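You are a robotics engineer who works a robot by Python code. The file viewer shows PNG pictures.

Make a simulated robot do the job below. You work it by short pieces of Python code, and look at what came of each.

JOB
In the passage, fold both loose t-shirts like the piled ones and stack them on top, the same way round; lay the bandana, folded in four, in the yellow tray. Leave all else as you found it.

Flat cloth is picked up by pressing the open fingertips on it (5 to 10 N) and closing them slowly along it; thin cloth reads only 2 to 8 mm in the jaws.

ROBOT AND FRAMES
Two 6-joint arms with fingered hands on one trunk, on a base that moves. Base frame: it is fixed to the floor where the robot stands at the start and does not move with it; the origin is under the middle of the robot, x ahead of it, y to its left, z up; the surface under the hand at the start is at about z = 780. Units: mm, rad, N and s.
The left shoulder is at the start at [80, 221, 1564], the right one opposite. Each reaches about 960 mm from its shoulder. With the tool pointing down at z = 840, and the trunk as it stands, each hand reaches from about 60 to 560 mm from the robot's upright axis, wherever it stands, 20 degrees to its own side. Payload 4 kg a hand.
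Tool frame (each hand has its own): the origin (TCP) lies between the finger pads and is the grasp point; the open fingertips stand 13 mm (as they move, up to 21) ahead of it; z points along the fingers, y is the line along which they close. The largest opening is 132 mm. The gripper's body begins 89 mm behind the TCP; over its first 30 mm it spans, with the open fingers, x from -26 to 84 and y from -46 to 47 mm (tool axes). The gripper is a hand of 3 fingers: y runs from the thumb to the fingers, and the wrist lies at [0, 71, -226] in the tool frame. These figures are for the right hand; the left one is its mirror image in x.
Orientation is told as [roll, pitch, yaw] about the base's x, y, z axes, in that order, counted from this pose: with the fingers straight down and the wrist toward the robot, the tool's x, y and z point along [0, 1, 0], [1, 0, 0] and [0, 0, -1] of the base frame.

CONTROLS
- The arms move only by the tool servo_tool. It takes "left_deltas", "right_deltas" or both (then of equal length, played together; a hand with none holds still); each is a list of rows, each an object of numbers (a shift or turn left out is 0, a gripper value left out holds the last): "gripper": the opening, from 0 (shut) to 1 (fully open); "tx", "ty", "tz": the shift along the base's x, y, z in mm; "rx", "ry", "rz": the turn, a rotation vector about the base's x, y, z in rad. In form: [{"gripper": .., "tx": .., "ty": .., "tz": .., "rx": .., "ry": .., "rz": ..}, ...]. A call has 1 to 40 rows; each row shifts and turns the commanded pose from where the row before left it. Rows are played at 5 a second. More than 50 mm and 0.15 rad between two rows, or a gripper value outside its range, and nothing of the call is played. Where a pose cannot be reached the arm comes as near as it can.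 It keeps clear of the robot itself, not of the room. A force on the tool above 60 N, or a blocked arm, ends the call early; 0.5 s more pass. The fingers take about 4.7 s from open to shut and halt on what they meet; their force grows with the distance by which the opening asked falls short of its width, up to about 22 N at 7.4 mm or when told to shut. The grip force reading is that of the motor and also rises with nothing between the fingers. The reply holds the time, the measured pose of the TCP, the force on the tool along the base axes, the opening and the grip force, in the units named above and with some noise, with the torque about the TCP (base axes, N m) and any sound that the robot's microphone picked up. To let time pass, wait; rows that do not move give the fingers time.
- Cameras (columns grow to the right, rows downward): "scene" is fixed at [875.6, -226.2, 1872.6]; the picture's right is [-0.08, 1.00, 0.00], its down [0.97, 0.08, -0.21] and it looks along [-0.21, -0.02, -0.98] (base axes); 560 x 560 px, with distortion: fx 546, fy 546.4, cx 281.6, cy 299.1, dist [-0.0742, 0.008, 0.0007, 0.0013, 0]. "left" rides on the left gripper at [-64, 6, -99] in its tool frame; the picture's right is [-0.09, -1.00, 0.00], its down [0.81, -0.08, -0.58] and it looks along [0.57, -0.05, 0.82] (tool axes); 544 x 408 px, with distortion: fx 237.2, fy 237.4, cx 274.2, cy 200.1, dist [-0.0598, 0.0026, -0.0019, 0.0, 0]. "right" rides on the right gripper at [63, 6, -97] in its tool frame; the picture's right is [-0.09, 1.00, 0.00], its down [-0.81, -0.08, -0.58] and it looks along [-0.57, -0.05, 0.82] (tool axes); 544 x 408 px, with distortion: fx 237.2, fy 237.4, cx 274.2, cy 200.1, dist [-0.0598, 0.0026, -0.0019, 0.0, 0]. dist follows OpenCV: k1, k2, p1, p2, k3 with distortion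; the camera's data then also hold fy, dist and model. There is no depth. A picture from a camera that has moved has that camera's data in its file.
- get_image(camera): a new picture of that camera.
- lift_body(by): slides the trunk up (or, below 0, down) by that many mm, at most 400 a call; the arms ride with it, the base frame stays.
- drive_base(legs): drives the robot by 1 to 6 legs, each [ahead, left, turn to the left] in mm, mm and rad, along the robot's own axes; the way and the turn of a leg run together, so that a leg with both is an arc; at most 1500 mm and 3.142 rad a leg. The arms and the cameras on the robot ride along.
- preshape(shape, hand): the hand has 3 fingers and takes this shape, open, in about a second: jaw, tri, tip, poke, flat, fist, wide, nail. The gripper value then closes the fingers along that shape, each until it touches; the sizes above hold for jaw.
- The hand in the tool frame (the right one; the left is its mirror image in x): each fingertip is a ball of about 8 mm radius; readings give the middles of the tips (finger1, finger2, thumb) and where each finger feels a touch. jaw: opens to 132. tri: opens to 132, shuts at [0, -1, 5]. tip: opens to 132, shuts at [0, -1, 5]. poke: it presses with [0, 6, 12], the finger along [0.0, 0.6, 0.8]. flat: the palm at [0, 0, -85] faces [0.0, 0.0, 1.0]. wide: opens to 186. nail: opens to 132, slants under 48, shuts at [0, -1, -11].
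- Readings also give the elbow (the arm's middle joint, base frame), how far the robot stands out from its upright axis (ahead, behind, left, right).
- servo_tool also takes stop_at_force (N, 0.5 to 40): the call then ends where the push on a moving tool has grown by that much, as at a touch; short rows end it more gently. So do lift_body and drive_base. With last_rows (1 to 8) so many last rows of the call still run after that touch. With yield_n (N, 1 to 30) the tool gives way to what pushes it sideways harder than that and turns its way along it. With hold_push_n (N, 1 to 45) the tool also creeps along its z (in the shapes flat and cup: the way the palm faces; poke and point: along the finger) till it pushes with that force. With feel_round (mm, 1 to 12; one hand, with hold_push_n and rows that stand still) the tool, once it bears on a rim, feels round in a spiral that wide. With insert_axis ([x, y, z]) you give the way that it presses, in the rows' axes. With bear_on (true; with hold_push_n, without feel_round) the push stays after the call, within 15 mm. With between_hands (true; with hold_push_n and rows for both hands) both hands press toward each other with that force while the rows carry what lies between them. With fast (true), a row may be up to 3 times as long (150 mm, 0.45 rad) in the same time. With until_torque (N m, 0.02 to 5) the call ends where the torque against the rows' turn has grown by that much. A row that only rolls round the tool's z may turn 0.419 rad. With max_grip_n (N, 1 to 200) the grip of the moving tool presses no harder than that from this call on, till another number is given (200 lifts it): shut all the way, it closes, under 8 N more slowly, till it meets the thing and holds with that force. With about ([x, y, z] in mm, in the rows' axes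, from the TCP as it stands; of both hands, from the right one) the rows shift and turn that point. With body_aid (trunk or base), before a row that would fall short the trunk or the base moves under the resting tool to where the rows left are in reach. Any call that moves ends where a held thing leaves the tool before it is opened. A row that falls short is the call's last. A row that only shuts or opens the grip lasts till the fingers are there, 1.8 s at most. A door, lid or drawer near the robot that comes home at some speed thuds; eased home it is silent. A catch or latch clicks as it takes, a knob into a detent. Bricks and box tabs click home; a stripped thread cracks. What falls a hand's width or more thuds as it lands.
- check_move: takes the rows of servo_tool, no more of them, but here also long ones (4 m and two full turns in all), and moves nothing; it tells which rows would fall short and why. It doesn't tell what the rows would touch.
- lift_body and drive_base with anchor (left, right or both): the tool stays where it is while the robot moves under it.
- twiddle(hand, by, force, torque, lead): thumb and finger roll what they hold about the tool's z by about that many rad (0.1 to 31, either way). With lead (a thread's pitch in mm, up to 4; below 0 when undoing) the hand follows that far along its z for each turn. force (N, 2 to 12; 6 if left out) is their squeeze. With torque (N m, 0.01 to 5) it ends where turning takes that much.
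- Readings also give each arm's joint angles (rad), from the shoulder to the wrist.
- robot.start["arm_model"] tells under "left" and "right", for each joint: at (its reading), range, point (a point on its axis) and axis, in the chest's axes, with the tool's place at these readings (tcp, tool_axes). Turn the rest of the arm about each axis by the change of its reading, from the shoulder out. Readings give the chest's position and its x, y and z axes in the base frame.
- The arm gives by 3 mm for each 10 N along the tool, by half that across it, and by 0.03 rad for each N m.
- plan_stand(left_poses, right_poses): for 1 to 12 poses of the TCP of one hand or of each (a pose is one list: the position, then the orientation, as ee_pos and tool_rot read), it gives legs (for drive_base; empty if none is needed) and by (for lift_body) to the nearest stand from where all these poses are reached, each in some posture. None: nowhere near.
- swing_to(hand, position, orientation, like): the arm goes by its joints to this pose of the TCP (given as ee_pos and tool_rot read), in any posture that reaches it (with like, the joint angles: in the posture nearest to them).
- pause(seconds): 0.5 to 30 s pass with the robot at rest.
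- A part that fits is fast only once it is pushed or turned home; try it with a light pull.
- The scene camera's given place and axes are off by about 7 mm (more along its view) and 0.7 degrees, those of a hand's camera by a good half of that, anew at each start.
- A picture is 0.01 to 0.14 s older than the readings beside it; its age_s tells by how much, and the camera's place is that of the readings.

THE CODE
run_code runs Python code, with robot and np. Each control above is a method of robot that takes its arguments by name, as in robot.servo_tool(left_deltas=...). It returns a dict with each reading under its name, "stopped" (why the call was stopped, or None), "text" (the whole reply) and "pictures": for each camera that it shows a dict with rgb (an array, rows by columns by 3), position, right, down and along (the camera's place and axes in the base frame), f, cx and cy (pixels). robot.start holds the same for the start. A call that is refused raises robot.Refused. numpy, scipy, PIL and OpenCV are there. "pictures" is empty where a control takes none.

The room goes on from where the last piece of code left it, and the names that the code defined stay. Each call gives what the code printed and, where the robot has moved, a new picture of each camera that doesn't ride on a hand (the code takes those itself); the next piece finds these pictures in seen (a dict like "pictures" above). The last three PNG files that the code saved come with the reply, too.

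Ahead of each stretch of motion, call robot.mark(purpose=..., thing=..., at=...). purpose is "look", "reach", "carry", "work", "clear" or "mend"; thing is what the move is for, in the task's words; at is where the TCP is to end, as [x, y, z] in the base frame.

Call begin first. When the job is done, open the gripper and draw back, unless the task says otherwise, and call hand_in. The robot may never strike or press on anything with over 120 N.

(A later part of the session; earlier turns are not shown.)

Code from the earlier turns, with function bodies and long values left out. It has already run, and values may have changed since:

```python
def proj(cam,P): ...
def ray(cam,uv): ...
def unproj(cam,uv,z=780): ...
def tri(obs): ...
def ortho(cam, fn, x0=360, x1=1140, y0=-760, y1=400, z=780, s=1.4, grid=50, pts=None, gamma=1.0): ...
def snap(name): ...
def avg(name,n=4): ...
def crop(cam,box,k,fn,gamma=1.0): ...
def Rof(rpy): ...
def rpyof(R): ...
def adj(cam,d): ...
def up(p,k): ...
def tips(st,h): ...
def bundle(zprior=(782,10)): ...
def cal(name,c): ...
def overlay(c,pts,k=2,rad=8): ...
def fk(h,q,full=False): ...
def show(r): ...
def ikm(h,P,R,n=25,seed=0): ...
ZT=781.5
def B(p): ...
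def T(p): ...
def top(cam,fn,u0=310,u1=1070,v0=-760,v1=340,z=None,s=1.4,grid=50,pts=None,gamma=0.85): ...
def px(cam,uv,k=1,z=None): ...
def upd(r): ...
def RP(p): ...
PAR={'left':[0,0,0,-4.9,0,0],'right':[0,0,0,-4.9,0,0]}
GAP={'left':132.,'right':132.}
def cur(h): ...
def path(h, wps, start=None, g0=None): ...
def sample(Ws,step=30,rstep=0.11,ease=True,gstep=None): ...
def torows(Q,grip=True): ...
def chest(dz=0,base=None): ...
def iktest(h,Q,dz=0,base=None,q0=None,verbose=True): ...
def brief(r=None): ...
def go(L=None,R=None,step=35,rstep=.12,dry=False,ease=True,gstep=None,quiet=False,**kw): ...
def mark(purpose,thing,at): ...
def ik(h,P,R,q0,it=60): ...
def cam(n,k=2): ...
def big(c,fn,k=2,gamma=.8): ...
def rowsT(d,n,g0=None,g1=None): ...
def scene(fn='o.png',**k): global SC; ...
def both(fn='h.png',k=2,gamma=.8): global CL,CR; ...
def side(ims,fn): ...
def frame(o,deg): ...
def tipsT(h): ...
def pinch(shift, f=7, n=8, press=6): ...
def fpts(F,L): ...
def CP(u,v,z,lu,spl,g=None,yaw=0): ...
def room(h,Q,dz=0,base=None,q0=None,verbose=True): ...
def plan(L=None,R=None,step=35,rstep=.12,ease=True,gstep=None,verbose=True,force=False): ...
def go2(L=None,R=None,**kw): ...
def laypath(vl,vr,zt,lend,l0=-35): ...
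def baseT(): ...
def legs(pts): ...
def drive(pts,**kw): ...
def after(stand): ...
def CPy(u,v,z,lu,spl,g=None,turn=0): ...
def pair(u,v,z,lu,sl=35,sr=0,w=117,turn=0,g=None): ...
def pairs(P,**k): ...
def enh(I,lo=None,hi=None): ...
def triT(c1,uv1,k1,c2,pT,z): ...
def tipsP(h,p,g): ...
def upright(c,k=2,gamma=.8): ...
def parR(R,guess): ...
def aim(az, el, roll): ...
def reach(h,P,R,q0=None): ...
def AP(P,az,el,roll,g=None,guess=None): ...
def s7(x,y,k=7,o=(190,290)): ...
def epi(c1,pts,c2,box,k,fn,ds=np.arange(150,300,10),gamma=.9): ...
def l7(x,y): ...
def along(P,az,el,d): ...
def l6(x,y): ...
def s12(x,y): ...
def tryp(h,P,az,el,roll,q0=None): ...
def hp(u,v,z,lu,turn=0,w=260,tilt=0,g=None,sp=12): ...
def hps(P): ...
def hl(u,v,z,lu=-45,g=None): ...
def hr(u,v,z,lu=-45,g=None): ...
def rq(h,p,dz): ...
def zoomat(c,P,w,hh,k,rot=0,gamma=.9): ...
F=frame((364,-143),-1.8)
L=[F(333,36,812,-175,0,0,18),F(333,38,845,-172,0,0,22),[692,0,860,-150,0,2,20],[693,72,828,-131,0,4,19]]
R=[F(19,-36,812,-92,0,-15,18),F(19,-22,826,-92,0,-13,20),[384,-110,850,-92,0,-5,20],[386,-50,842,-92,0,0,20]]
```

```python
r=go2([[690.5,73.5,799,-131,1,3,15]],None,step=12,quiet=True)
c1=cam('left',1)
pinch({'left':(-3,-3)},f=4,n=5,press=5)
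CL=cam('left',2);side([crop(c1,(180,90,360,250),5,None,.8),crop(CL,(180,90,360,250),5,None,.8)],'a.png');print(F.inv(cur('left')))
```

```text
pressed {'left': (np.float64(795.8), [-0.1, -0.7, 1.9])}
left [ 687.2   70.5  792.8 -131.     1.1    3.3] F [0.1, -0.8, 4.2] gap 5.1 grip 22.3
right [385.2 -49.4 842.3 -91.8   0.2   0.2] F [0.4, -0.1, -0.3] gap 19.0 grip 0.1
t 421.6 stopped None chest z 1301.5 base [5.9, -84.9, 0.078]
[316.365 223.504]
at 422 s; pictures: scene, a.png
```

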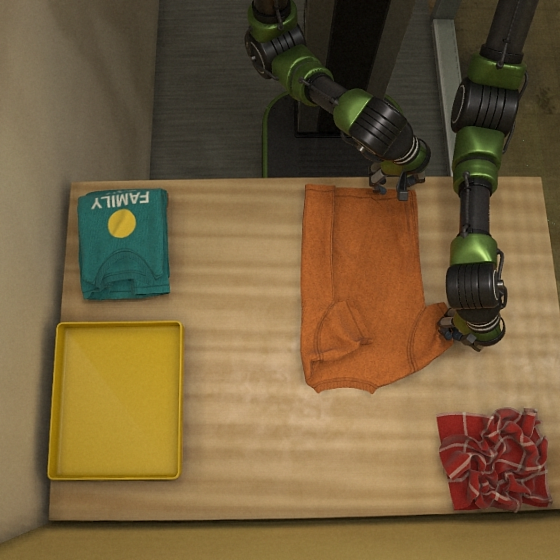

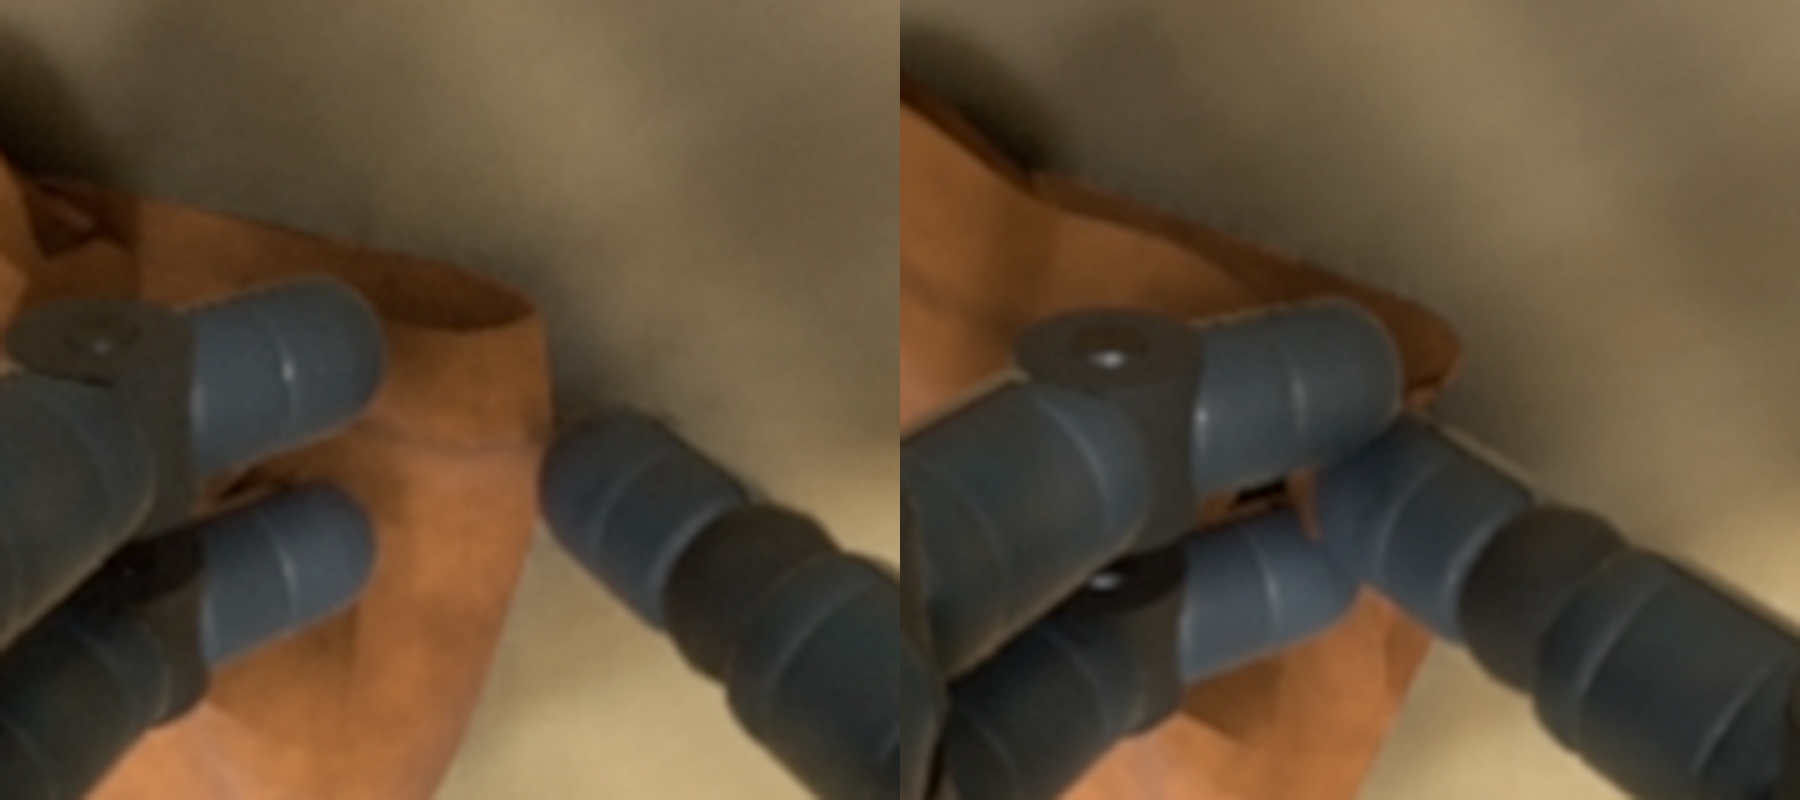

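```python
mark('reach','orange t-shirt left hem corner',[388,5,799])
L=[[687,69,806,-130,1,5,None],[687,64,826,-126,1,12,None]];R=[[387,-15,832,-92,0,1,20],[388,4,818,-92,0,3,21]]
if plan(L,R,step=12):
    r=go2(L,R,step=12)
    CL=cam('left',2);CR=cam('right',2);side([crop(CL,(180,90,360,250),5,None,.8),crop(CR,(180,90,360,250),5,None,.8)],'a.png')
    top(CR,'c.png',u0=350,u1=470,v0=-50,v1=60,z=ZT+6,s=7,grid=20);print(tipsT('right'))
```

```text
7 rows every row is in reach
left OK bad [] elbow v 92..102 u 307..313 z>1003 | wrist v 30..55 u 645..649 z>1022 | cam v>124 | j3>1.17 j5<1.50 j6<2.09
right OK bad [] elbow v -283..-260 u 117..135 z>926 | wrist v -119..-55 u 384..386 z>1047 | cam v>-58 | j3>1.93 j5<1.66 j6<2.40
left [ 686.6   64.6  824.4 -126.2    1.1   11.7] F [0.1, -0.6, 0.4] gap 5.1 grip 21.9
right [388.2   3.3 817.8 -91.8   0.1   2.6] F [0.6, 0.2, -0.1] gap 20.1 grip 0.0
t 424.1 stopped None chest z 1301.4 base [5.9, -84.9, 0.078]
  > left joints allow a turn about the tool's z of: [0.873, -1.222]
  > right joints allow a turn about the tool's z of: [0.524, -0.698]
  > stops so far: 1
[[400.716 -15.26  813.61 ]
 [376.408 -15.129 812.738]
 [389.003  22.36  813.435]]
at 424 s; pictures: scene, a.png, c.png
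```

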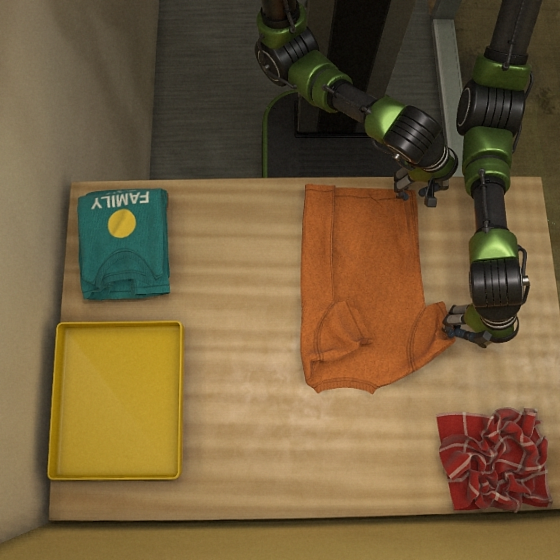

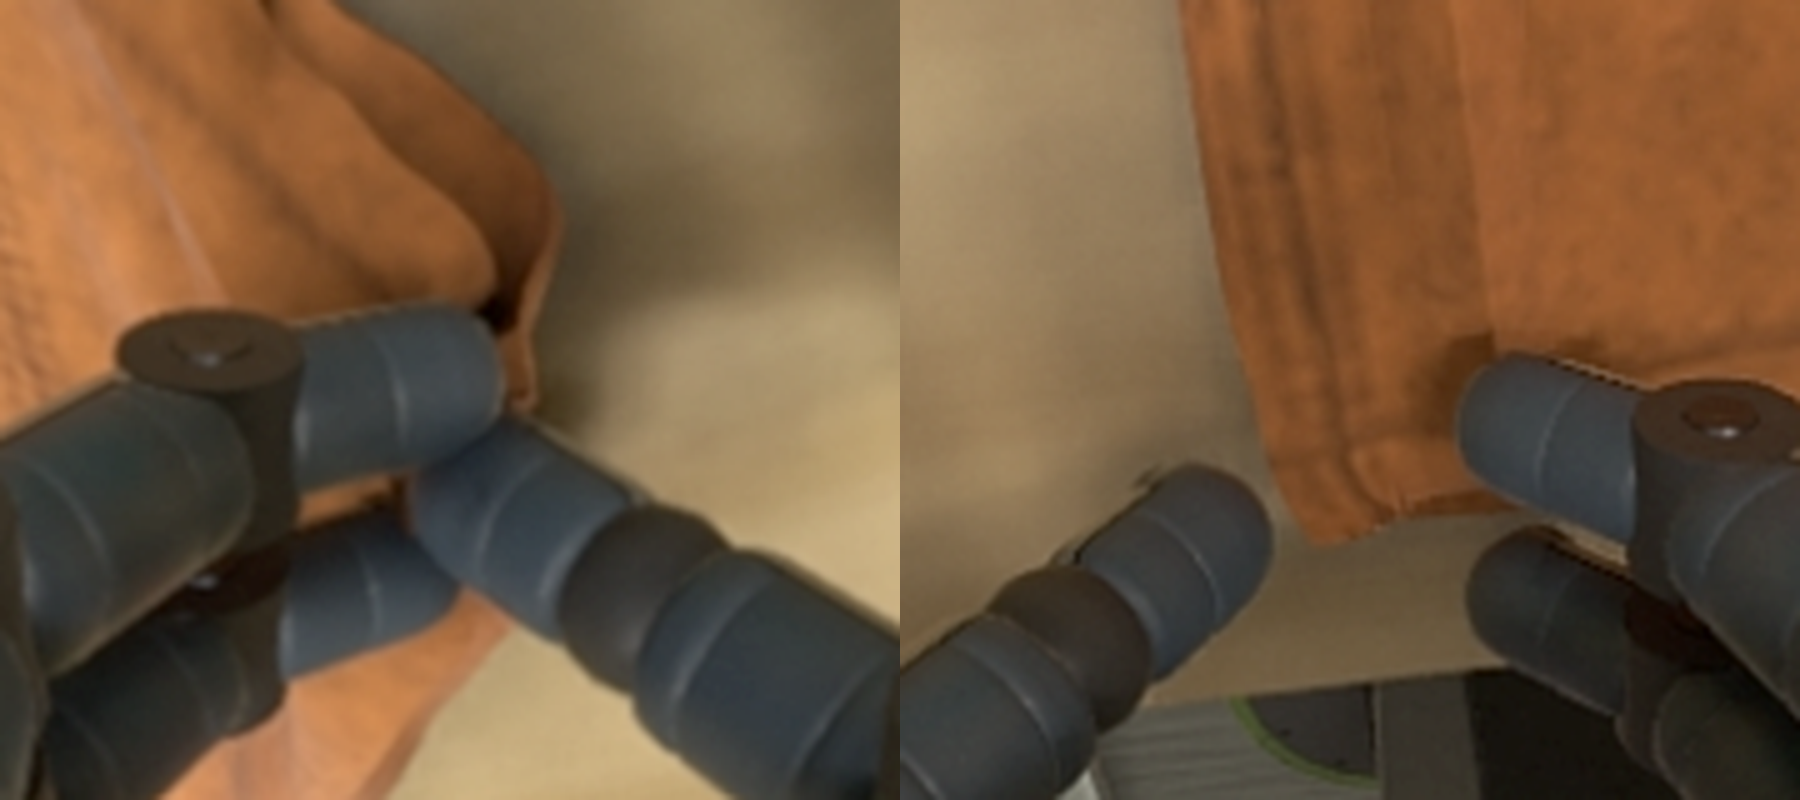

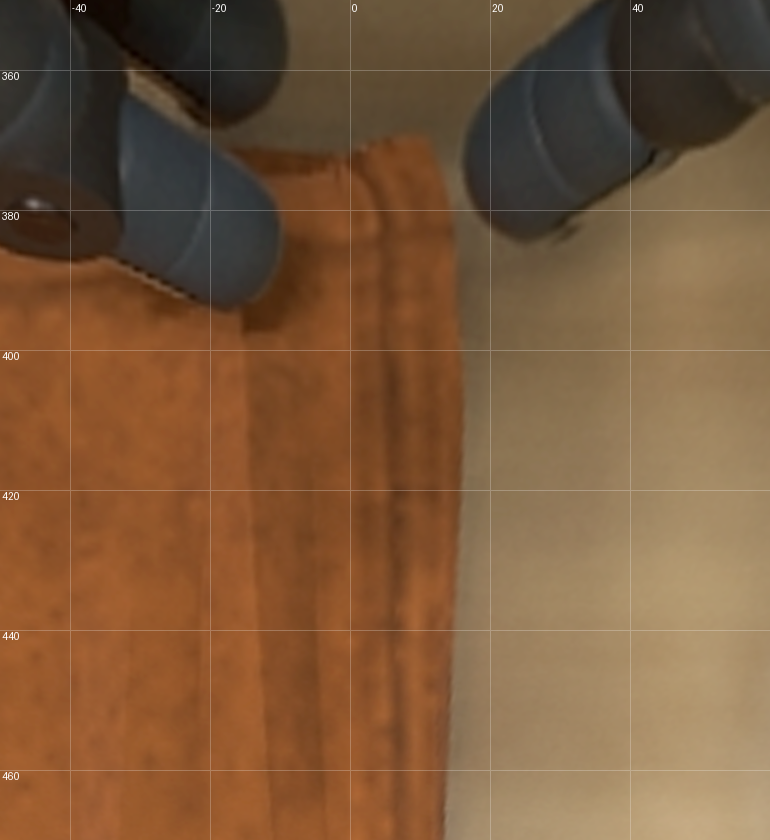

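```python
r=go2(None,[[391,4.5,799,-91,0,2,22]],step=12,quiet=True)
c1=cam('right',1)
pinch({'right':(0,-8)},f=3,n=6,press=4)
CR=cam('right',2);side([crop(c1,(180,90,360,250),5,None,.8),crop(CR,(180,90,360,250),5,None,.8)],'a.png');print(F.inv(cur('right')),F.inv(cur('left')))
scene('o.png',u0=300,u1=850,v0=-350,v1=200,s=2)
```

```text
pressed {'right': (np.float64(795.8), [0.9, 0.6, 2.7])}
left [ 687.    64.1  825.1 -126.2    1.    11.6] F [0.4, -0.9, 0.4] gap 5.1 grip 21.8
right [391.1  -3.5 793.9 -91.3  -0.1   2.2] F [0.2, 1.5, 4.0] gap 7.5 grip 21.7
t 428.5 stopped None chest z 1301.4 base [5.9, -84.9, 0.078]
[ 22.734 140.261] [316.319 217.097]
at 429 s; pictures: scene, a.png, o.png
```

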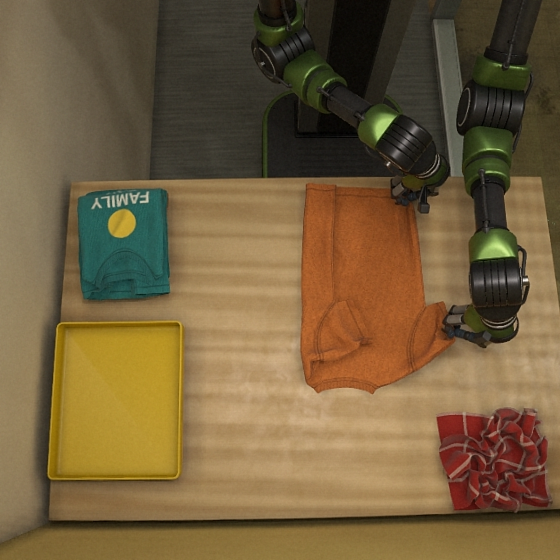

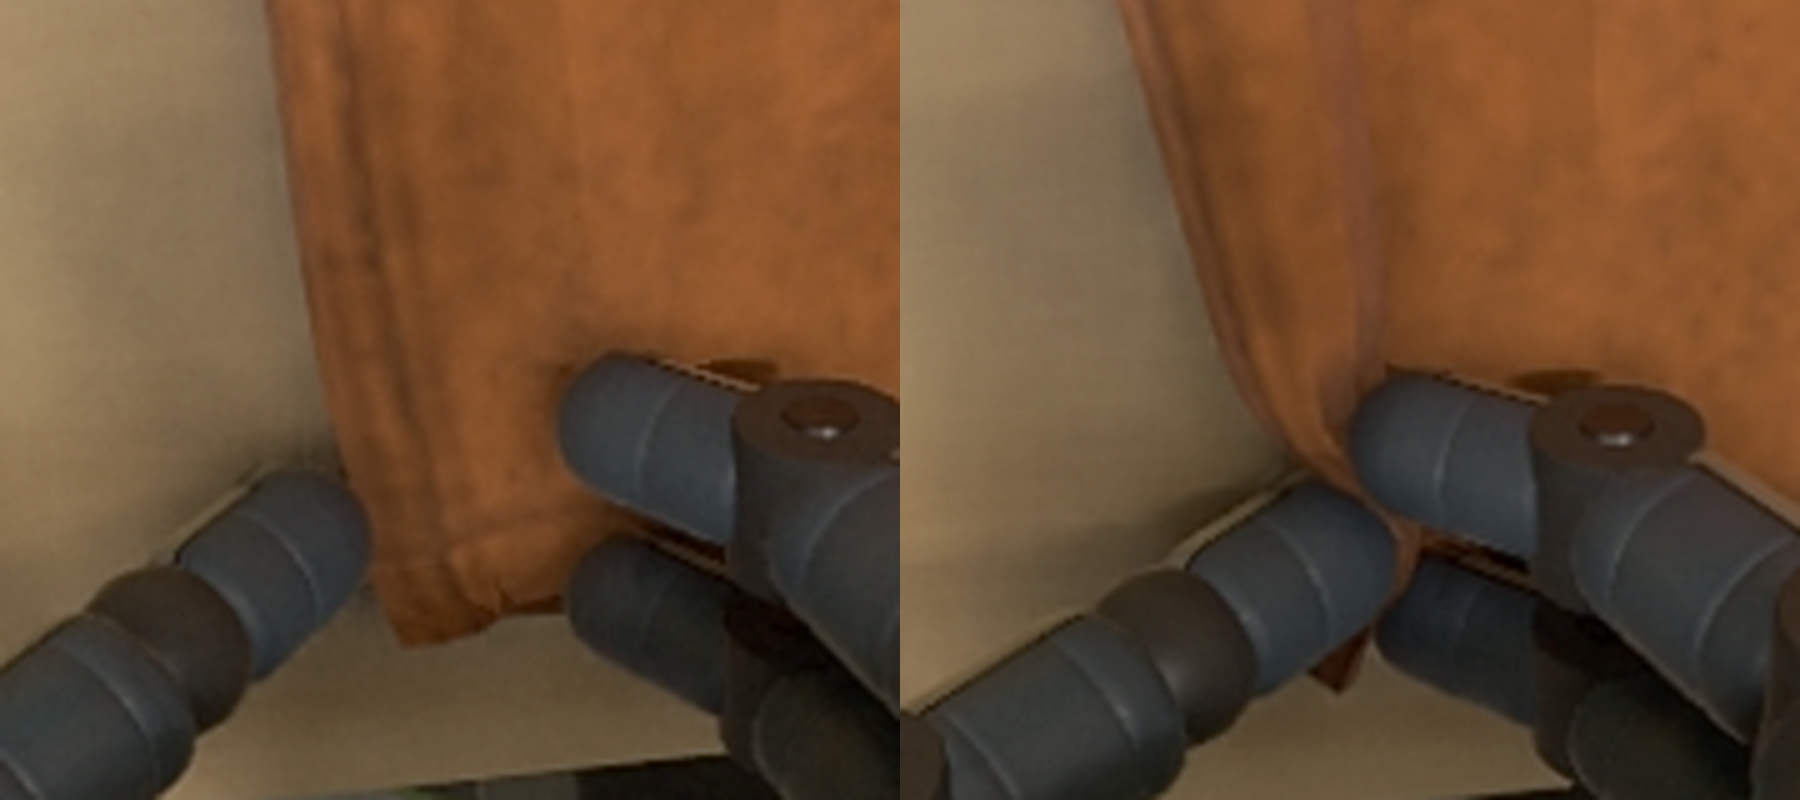

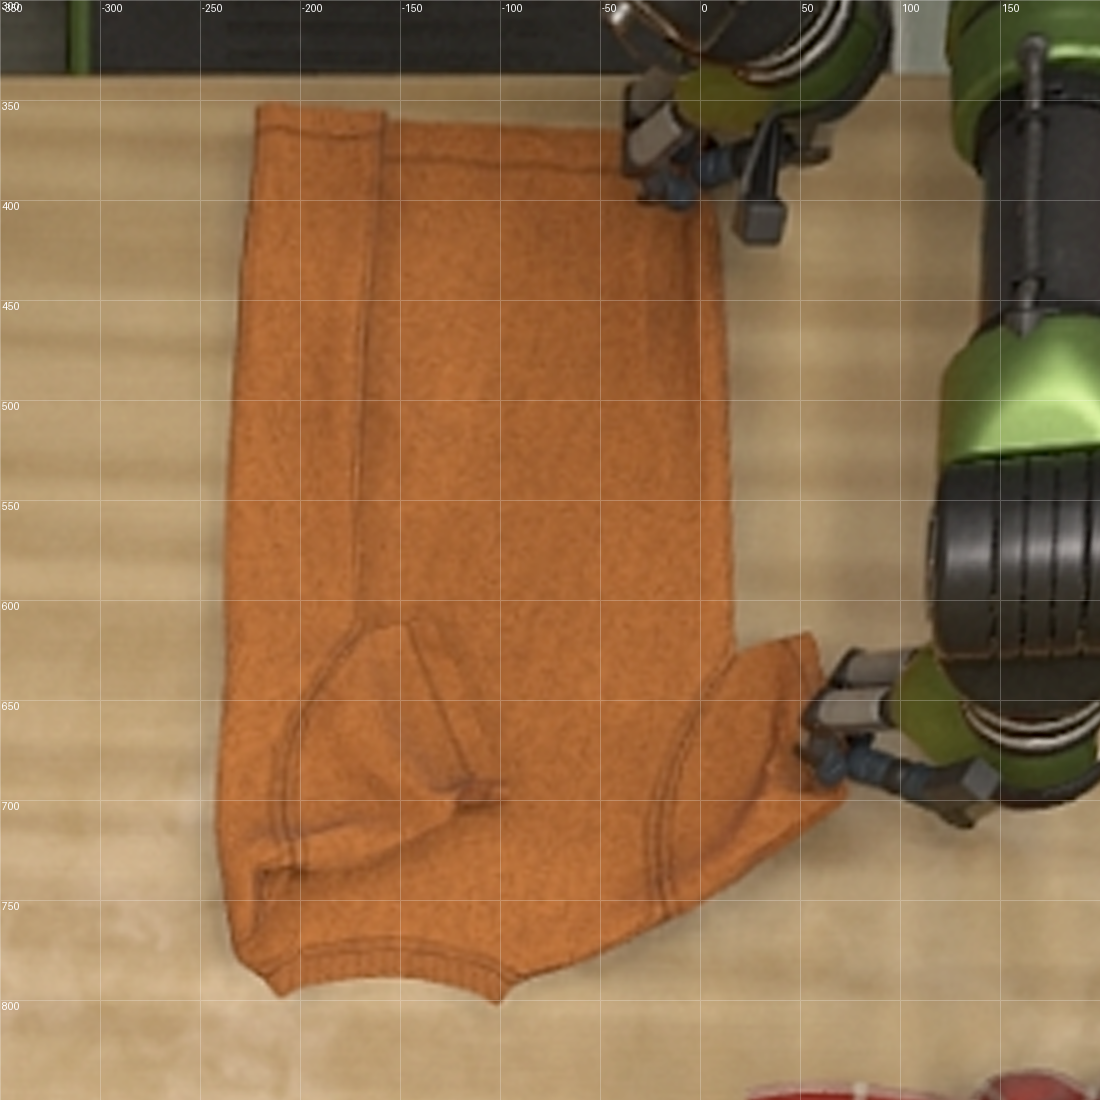

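```python
print(cur('left'),cur('right'))
print(baseT())
import inspect
scene('s.png',u0=300,u1=1060,v0=-450,v1=320)
```

```text
[ 686.982   64.054  825.1   -126.184    1.01    11.565] [391.129  -3.522 793.9   -91.299  -0.122   2.181]
[ -1.373 -85.094  -0.431]
at 429 s; pictures: s.png
```

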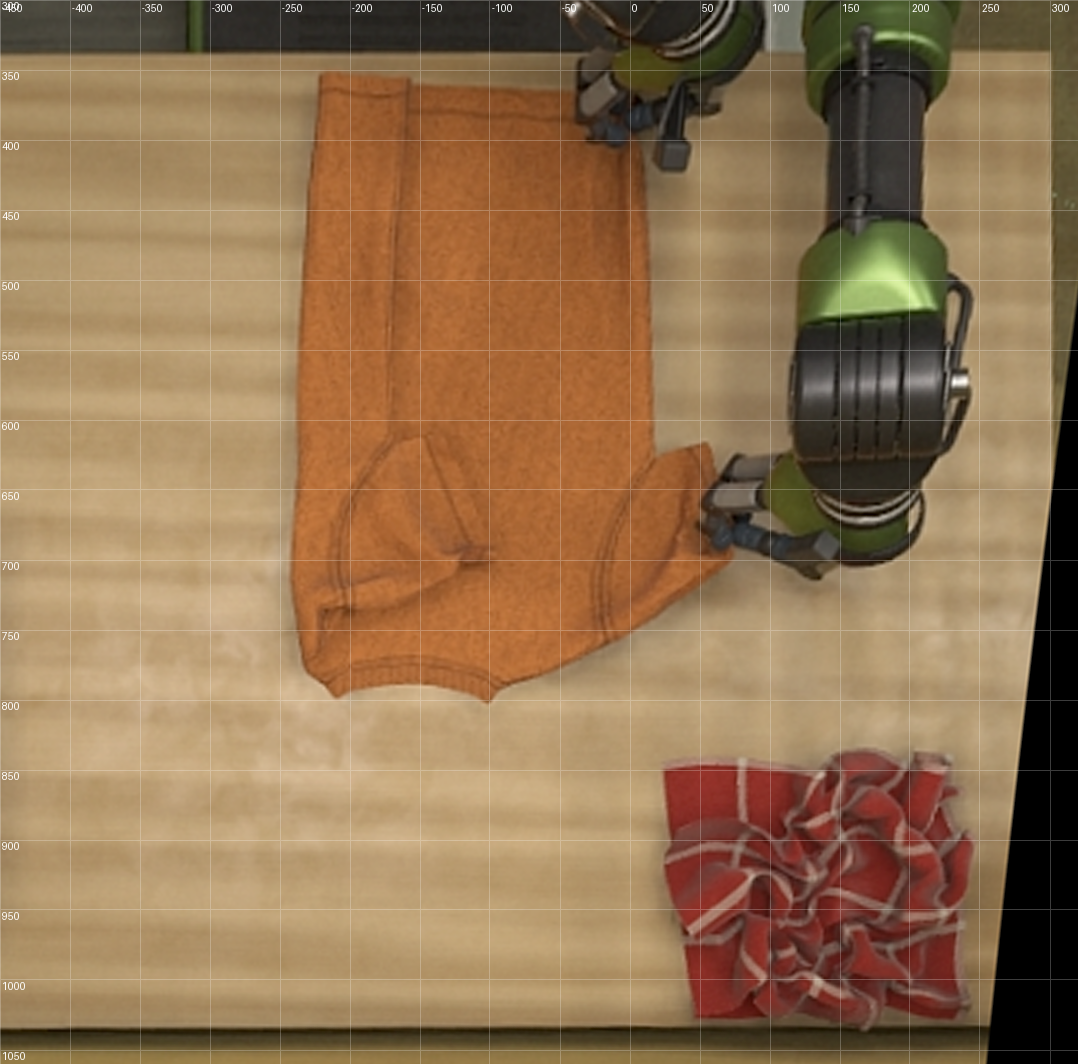

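```python
print(PAR,GAP)
print(F.inv(cur('left')),F.inv(cur('right')))
for lv in (24,20,16):
    L=[F(318,170,872,-122,0,lv-4),F(319,130,900,-120,0,lv),F(321,92,910,-118,-2,lv),F(322,70,906,-116,-4,lv)]
    R=[F(20,126,822,-90,0,0),F(19,100,835,-90,0,-3),F(19,72,833,-90,0,-6),F(19,50,821,-90,0,-9)]
    print(lv,plan(L,R,step=22))
```

```text
{'left': [np.float64(687.0), np.float64(64.0), np.float64(826.0), np.float64(-126.0), np.float64(1.0), np.float64(12.0)], 'right': [np.float64(391.0), np.float64(4.5), np.float64(799.0), np.float64(-91.0), np.float64(0.0), np.float64(2.0)]} {'left': np.float64(0.0), 'right': 0}
[316.319 217.097] [ 22.734 140.261]
11 rows every row is in reach
left OK bad [] elbow v 53..102 u 312..334 z>1006 | wrist v -48..54 u 642..653 z>1058 | cam v>-14 | j3>1.26 j5<1.71 j6<2.06
right OK bad [] elbow v -308..-268 u 74..127 z>923 | wrist v -199..-66 u 381..389 z>1022 | cam v>-118 | j3>1.89 j5<1.61 j6<2.35
24 True
11 rows every row is in reach
left OK bad [] elbow v 45..102 u 312..335 z>1006 | wrist v -65..54 u 641..652 z>1058 | cam v>-19 | j3>1.26 j5<1.72 j6<2.06
right OK bad [] elbow v -308..-268 u 74..127 z>923 | wrist v -199..-66 u 381..389 z>1022 | cam v>-118 | j3>1.89 j5<1.61 j6<2.35
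20 True
11 rows every row is in reach
left OK bad [] elbow v 37..102 u 312..336 z>1006 | wrist v -81..54 u 641..652 z>1058 | cam v>-25 | j3>1.26 j5<1.73 j6<2.06
right OK bad [] elbow v -308..-268 u 74..127 z>923 | wrist v -199..-66 u 381..389 z>1022 | cam v>-118 | j3>1.89 j5<1.61 j6<2.35
16 True
at 429 s; pictures: scene
```

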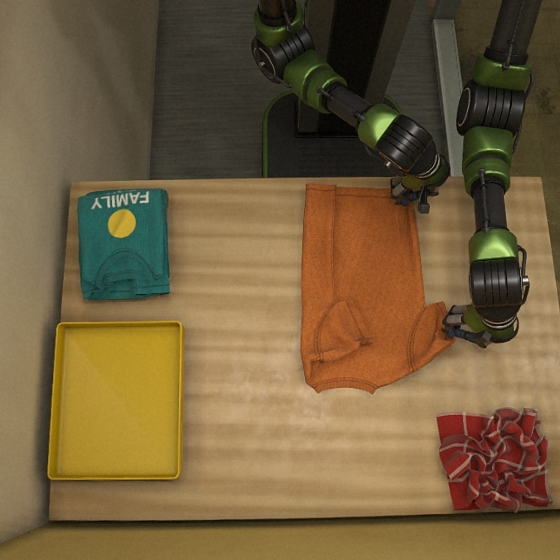

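```python
lv=18
L=[F(318,170,872,-122,0,lv-4),F(319,130,900,-120,0,lv),F(321,92,910,-118,-2,lv),F(322,62,902,-116,-4,lv)]
R=[F(20,126,822,-90,0,0),F(19,100,835,-90,0,-3),F(19,72,833,-90,0,-6),F(19,52,823,-90,0,-9)]
mark('work','orange t-shirt, left side fold',L[-1])
go2(L,R,step=20)
scene('s.png',u0=300,u1=860,v0=-330,v1=200,s=1.8)
both('b.png')
```

```text
left [ 688.   -91.7  901.8 -117.8   -3.6   18.3] F [0.4, 0.1, 0.2] gap 5.1 grip 21.9
right [384.8 -92.6 821.4 -91.7  -0.1  -8.9] F [0.6, 0.6, -0.4] gap 7.1 grip 22.0
t 431.5 stopped None chest z 1301.4 base [5.9, -84.9, 0.078]
  > left joints allow a turn about the tool's z of: [1.222, -0.524]
  > right joints allow a turn about the tool's z of: [0.698, -0.524]
  > stops so far: 1
at 432 s; pictures: scene, s.png, b.png
```

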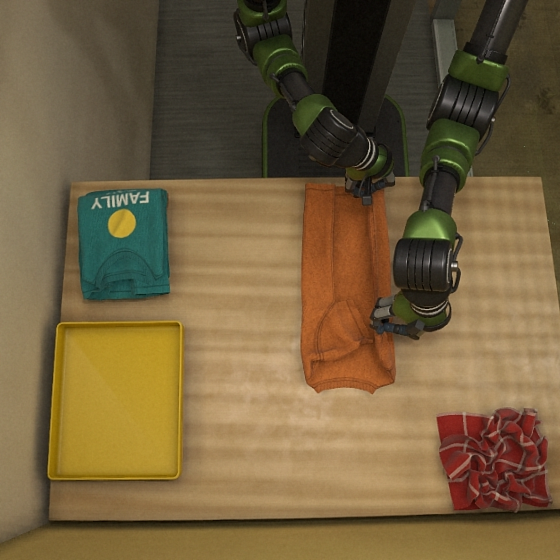

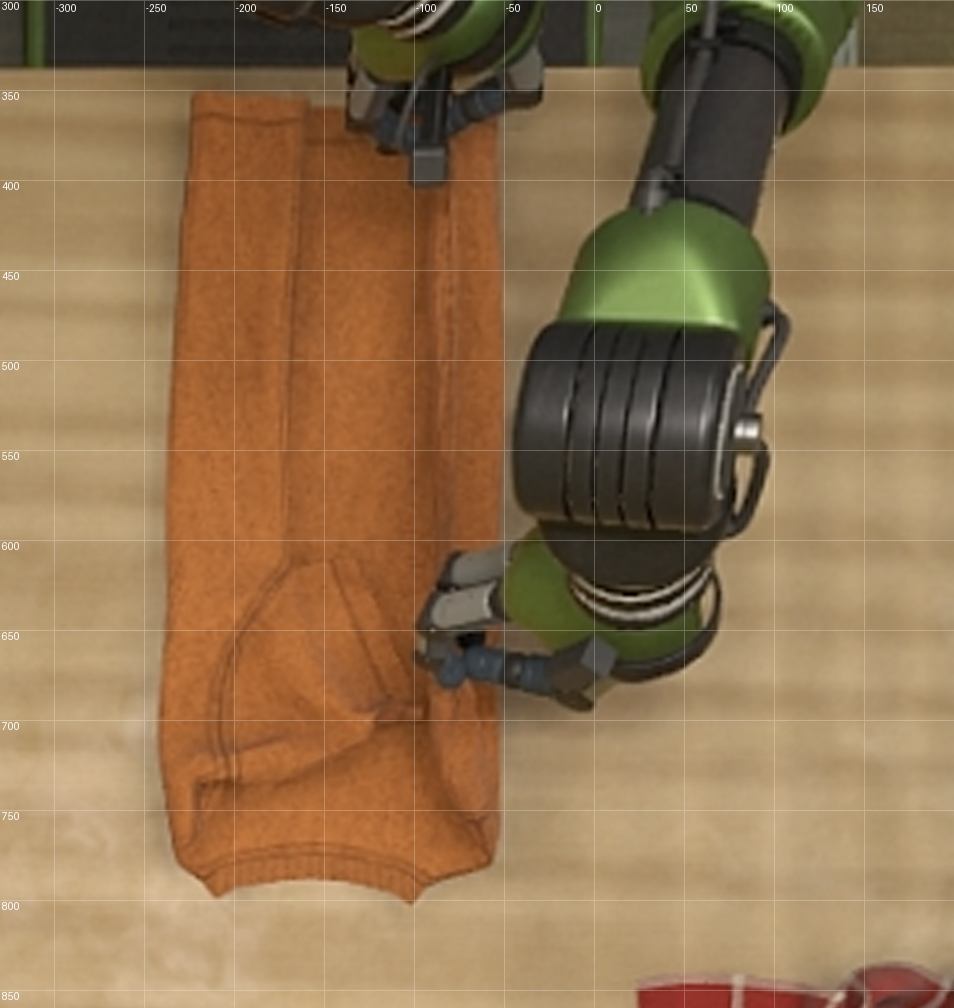

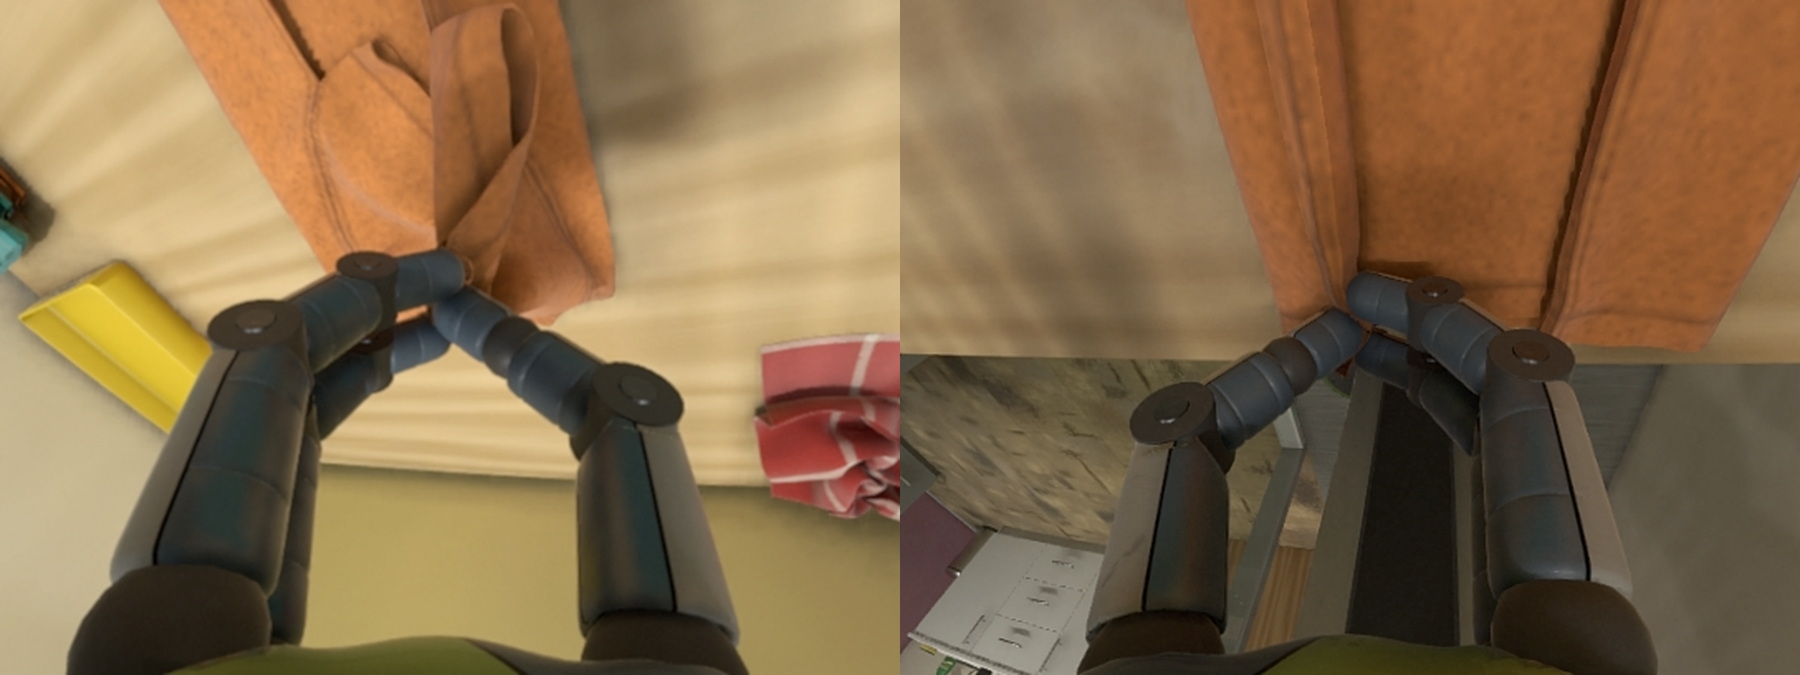

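```python
L=[F(323,45,893,-115,-5,17),F(324,30,882,-114,-6,16)]
R=[F(19,45,815,-90,0,-13),F(19,39,809,-90,0,-15)]
print(plan(L,R,step=15))
go2(L,R,step=12)
scene('s.png',u0=300,u1=860,v0=-330,v1=200,s=1.8)
both('b.png')
```

```text
5 rows every row is in reach
left OK bad [] elbow v 19..37 u 330..332 z>1038 | wrist v -122..-81 u 636..641 z>1113 | cam v>-68 | j3>1.16 j5<1.71 j6<1.73
right OK bad [] elbow v -312..-308 u 57..76 z>922 | wrist v -231..-197 u 380..382 z>1009 | cam v>-139 | j3>2.09 j5<1.60 j6<2.14
True
left [ 688.4 -123.1  882.4 -115.9   -5.5   16.5] F [0.4, -0.8, 0.7] gap 4.8 grip 21.9
right [ 383.7 -104.9  808.9  -91.7   -0.6  -15. ] F [0.6, 0.2, 0.3] gap 7.1 grip 22.0
t 433.5 stopped None chest z 1301.4 base [5.9, -84.9, 0.078]
  > left joints allow a turn about the tool's z of: [1.396, -0.698]
  > right joints allow a turn about the tool's z of: [0.873, -0.698]
  > stops so far: 1
at 434 s; pictures: scene, s.png, b.png
```

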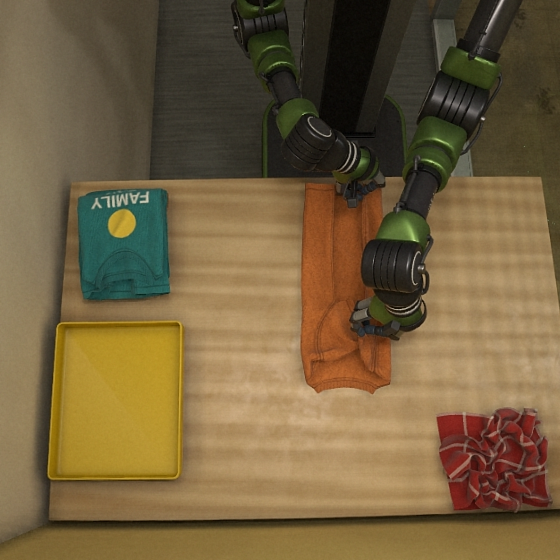

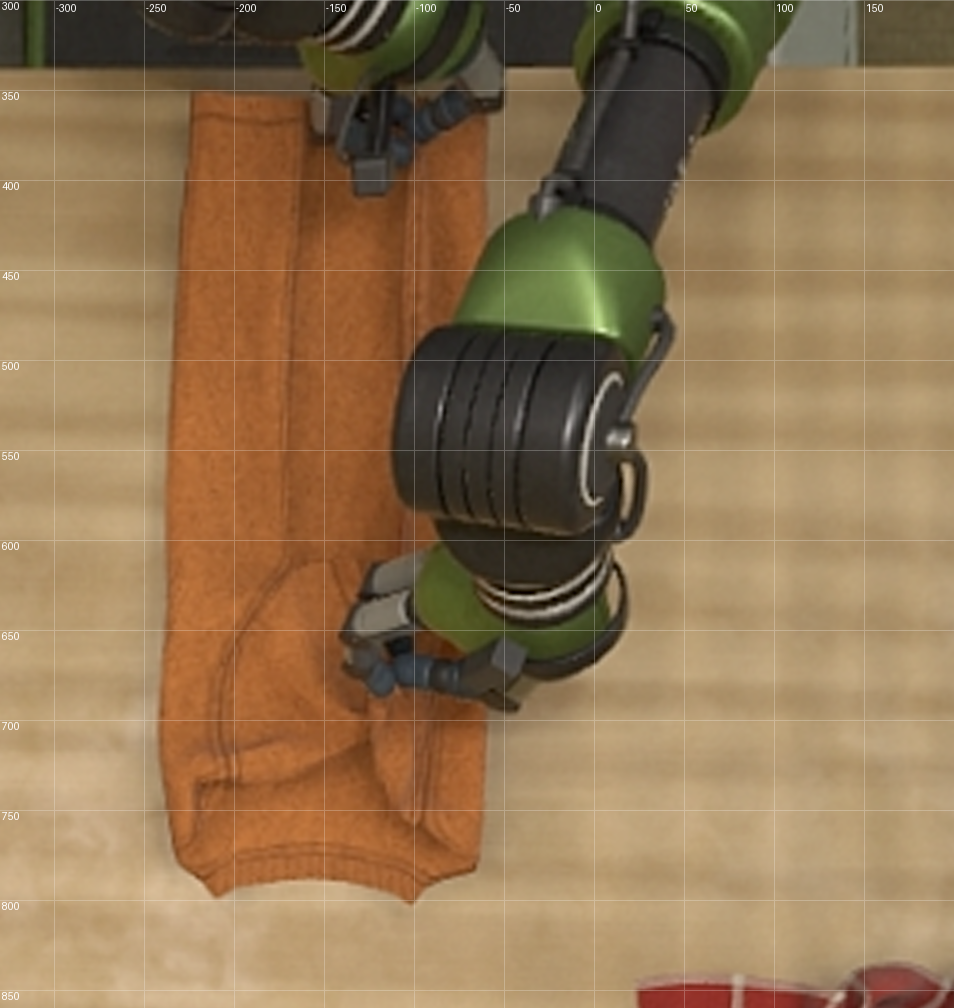

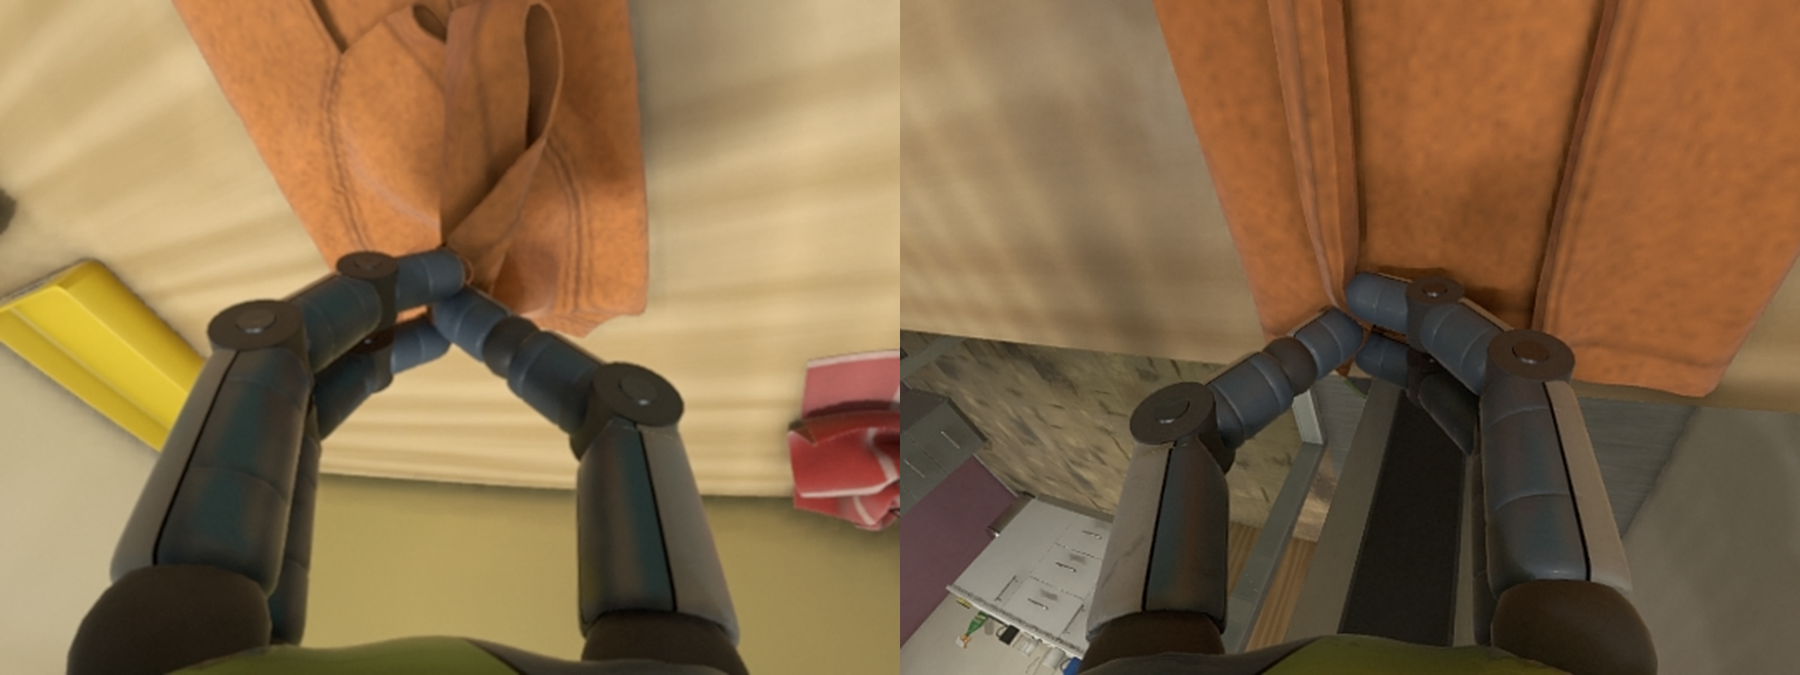

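```python
mark('clear','orange t-shirt hem corner',F(10,-100,880))
go2(None,[F(19,35,809,-90,0,-15,18)],gstep=5,quiet=True)
L=[F(324,28,880,-114,-6,15),F(325,18,872,-113,-7,13),F(326,2,858,-111,-8,10),F(328,-18,830,-109,-10,6)]
R=[F(19,22,826,-90,0,-15,22),F(16,-15,855,-88,0,-12,30),F(12,-65,875,-84,0,-8,45),F(10,-100,885,-80,0,-5,60)]
print(plan(L,R,step=25))
```

```text
11 rows right hand would fall short: row 8, 9, 10 (row 8: joint 5 at its end (1 is at the shoulder); short by 12.0 mm and 0.035 rad; the last pose is in reach with the trunk moved by 100.0 mm; with body_aid the robot looks for a place from which the rows are in reach)
left OK bad [] elbow v -29..20 u 329..337 z>1042 | wrist v -213..-121 u 627..636 z>1054 | cam v>-138 | j3>0.76 j5<1.67 j6<1.62
right OK bad [(8, 12, np.float64(0.06)), (9, 24, np.float64(0.11)), (10, 31, np.float64(0.14)), (11, 35, np.float64(0.16))] elbow v -312..-307 u 56..90 z>922 | wrist v -334..-235 u 378..381 z>1008 | cam v>-247 | j3>2.09 j5<2.01 j6<2.05
False
at 435 s; pictures: scene
```

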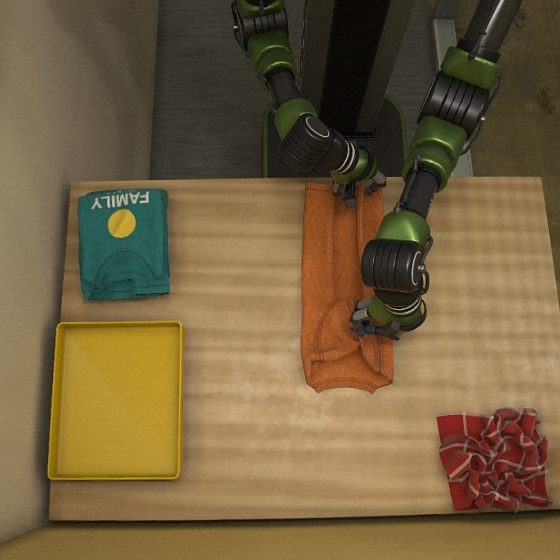

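```python
R=[F(19,22,826,-90,0,-15,22),F(22,-12,848,-90,-4,-15,32),F(30,-50,860,-90,-8,-15,45),F(40,-80,862,-90,-10,-15,60)]
ok=plan(L,R,step=25)
if ok:
    mark('work','orange t-shirt, left sleeve',L[-1])
    go2(L,R,step=20)
    scene('s.png',u0=300,u1=860,v0=-330,v1=200,s=1.8)
    both('b.png')
```

```text
10 rows every row is in reach
left OK bad [] elbow v -29..20 u 329..337 z>1042 | wrist v -213..-121 u 627..636 z>1054 | cam v>-138 | j3>0.76 j5<1.67 j6<1.62
right OK bad [] elbow v -312..-303 u 42..57 z>923 | wrist v -349..-235 u 358..380 z>1008 | cam v>-259 | j3>2.09 j5<1.83 j6<2.03
left [ 691.4 -171.7  829.3 -110.8   -9.9    6.5] F [0.6, -1.1, 1.0] gap 4.8 grip 21.9
right [ 402.2 -224.   862.5  -92.   -10.2  -14.9] F [-0.3, 0.2, 0.2] gap 58.8 grip 0.1
t 438.7 stopped None chest z 1301.4 base [5.9, -84.9, 0.078]
  > left joints allow a turn about the tool's z of: [1.571, -0.524]
  > right joints allow a turn about the tool's z of: [1.222, -0.175]
  > stops so far: 1
at 441 s; pictures: scene, s.png, b.png
```

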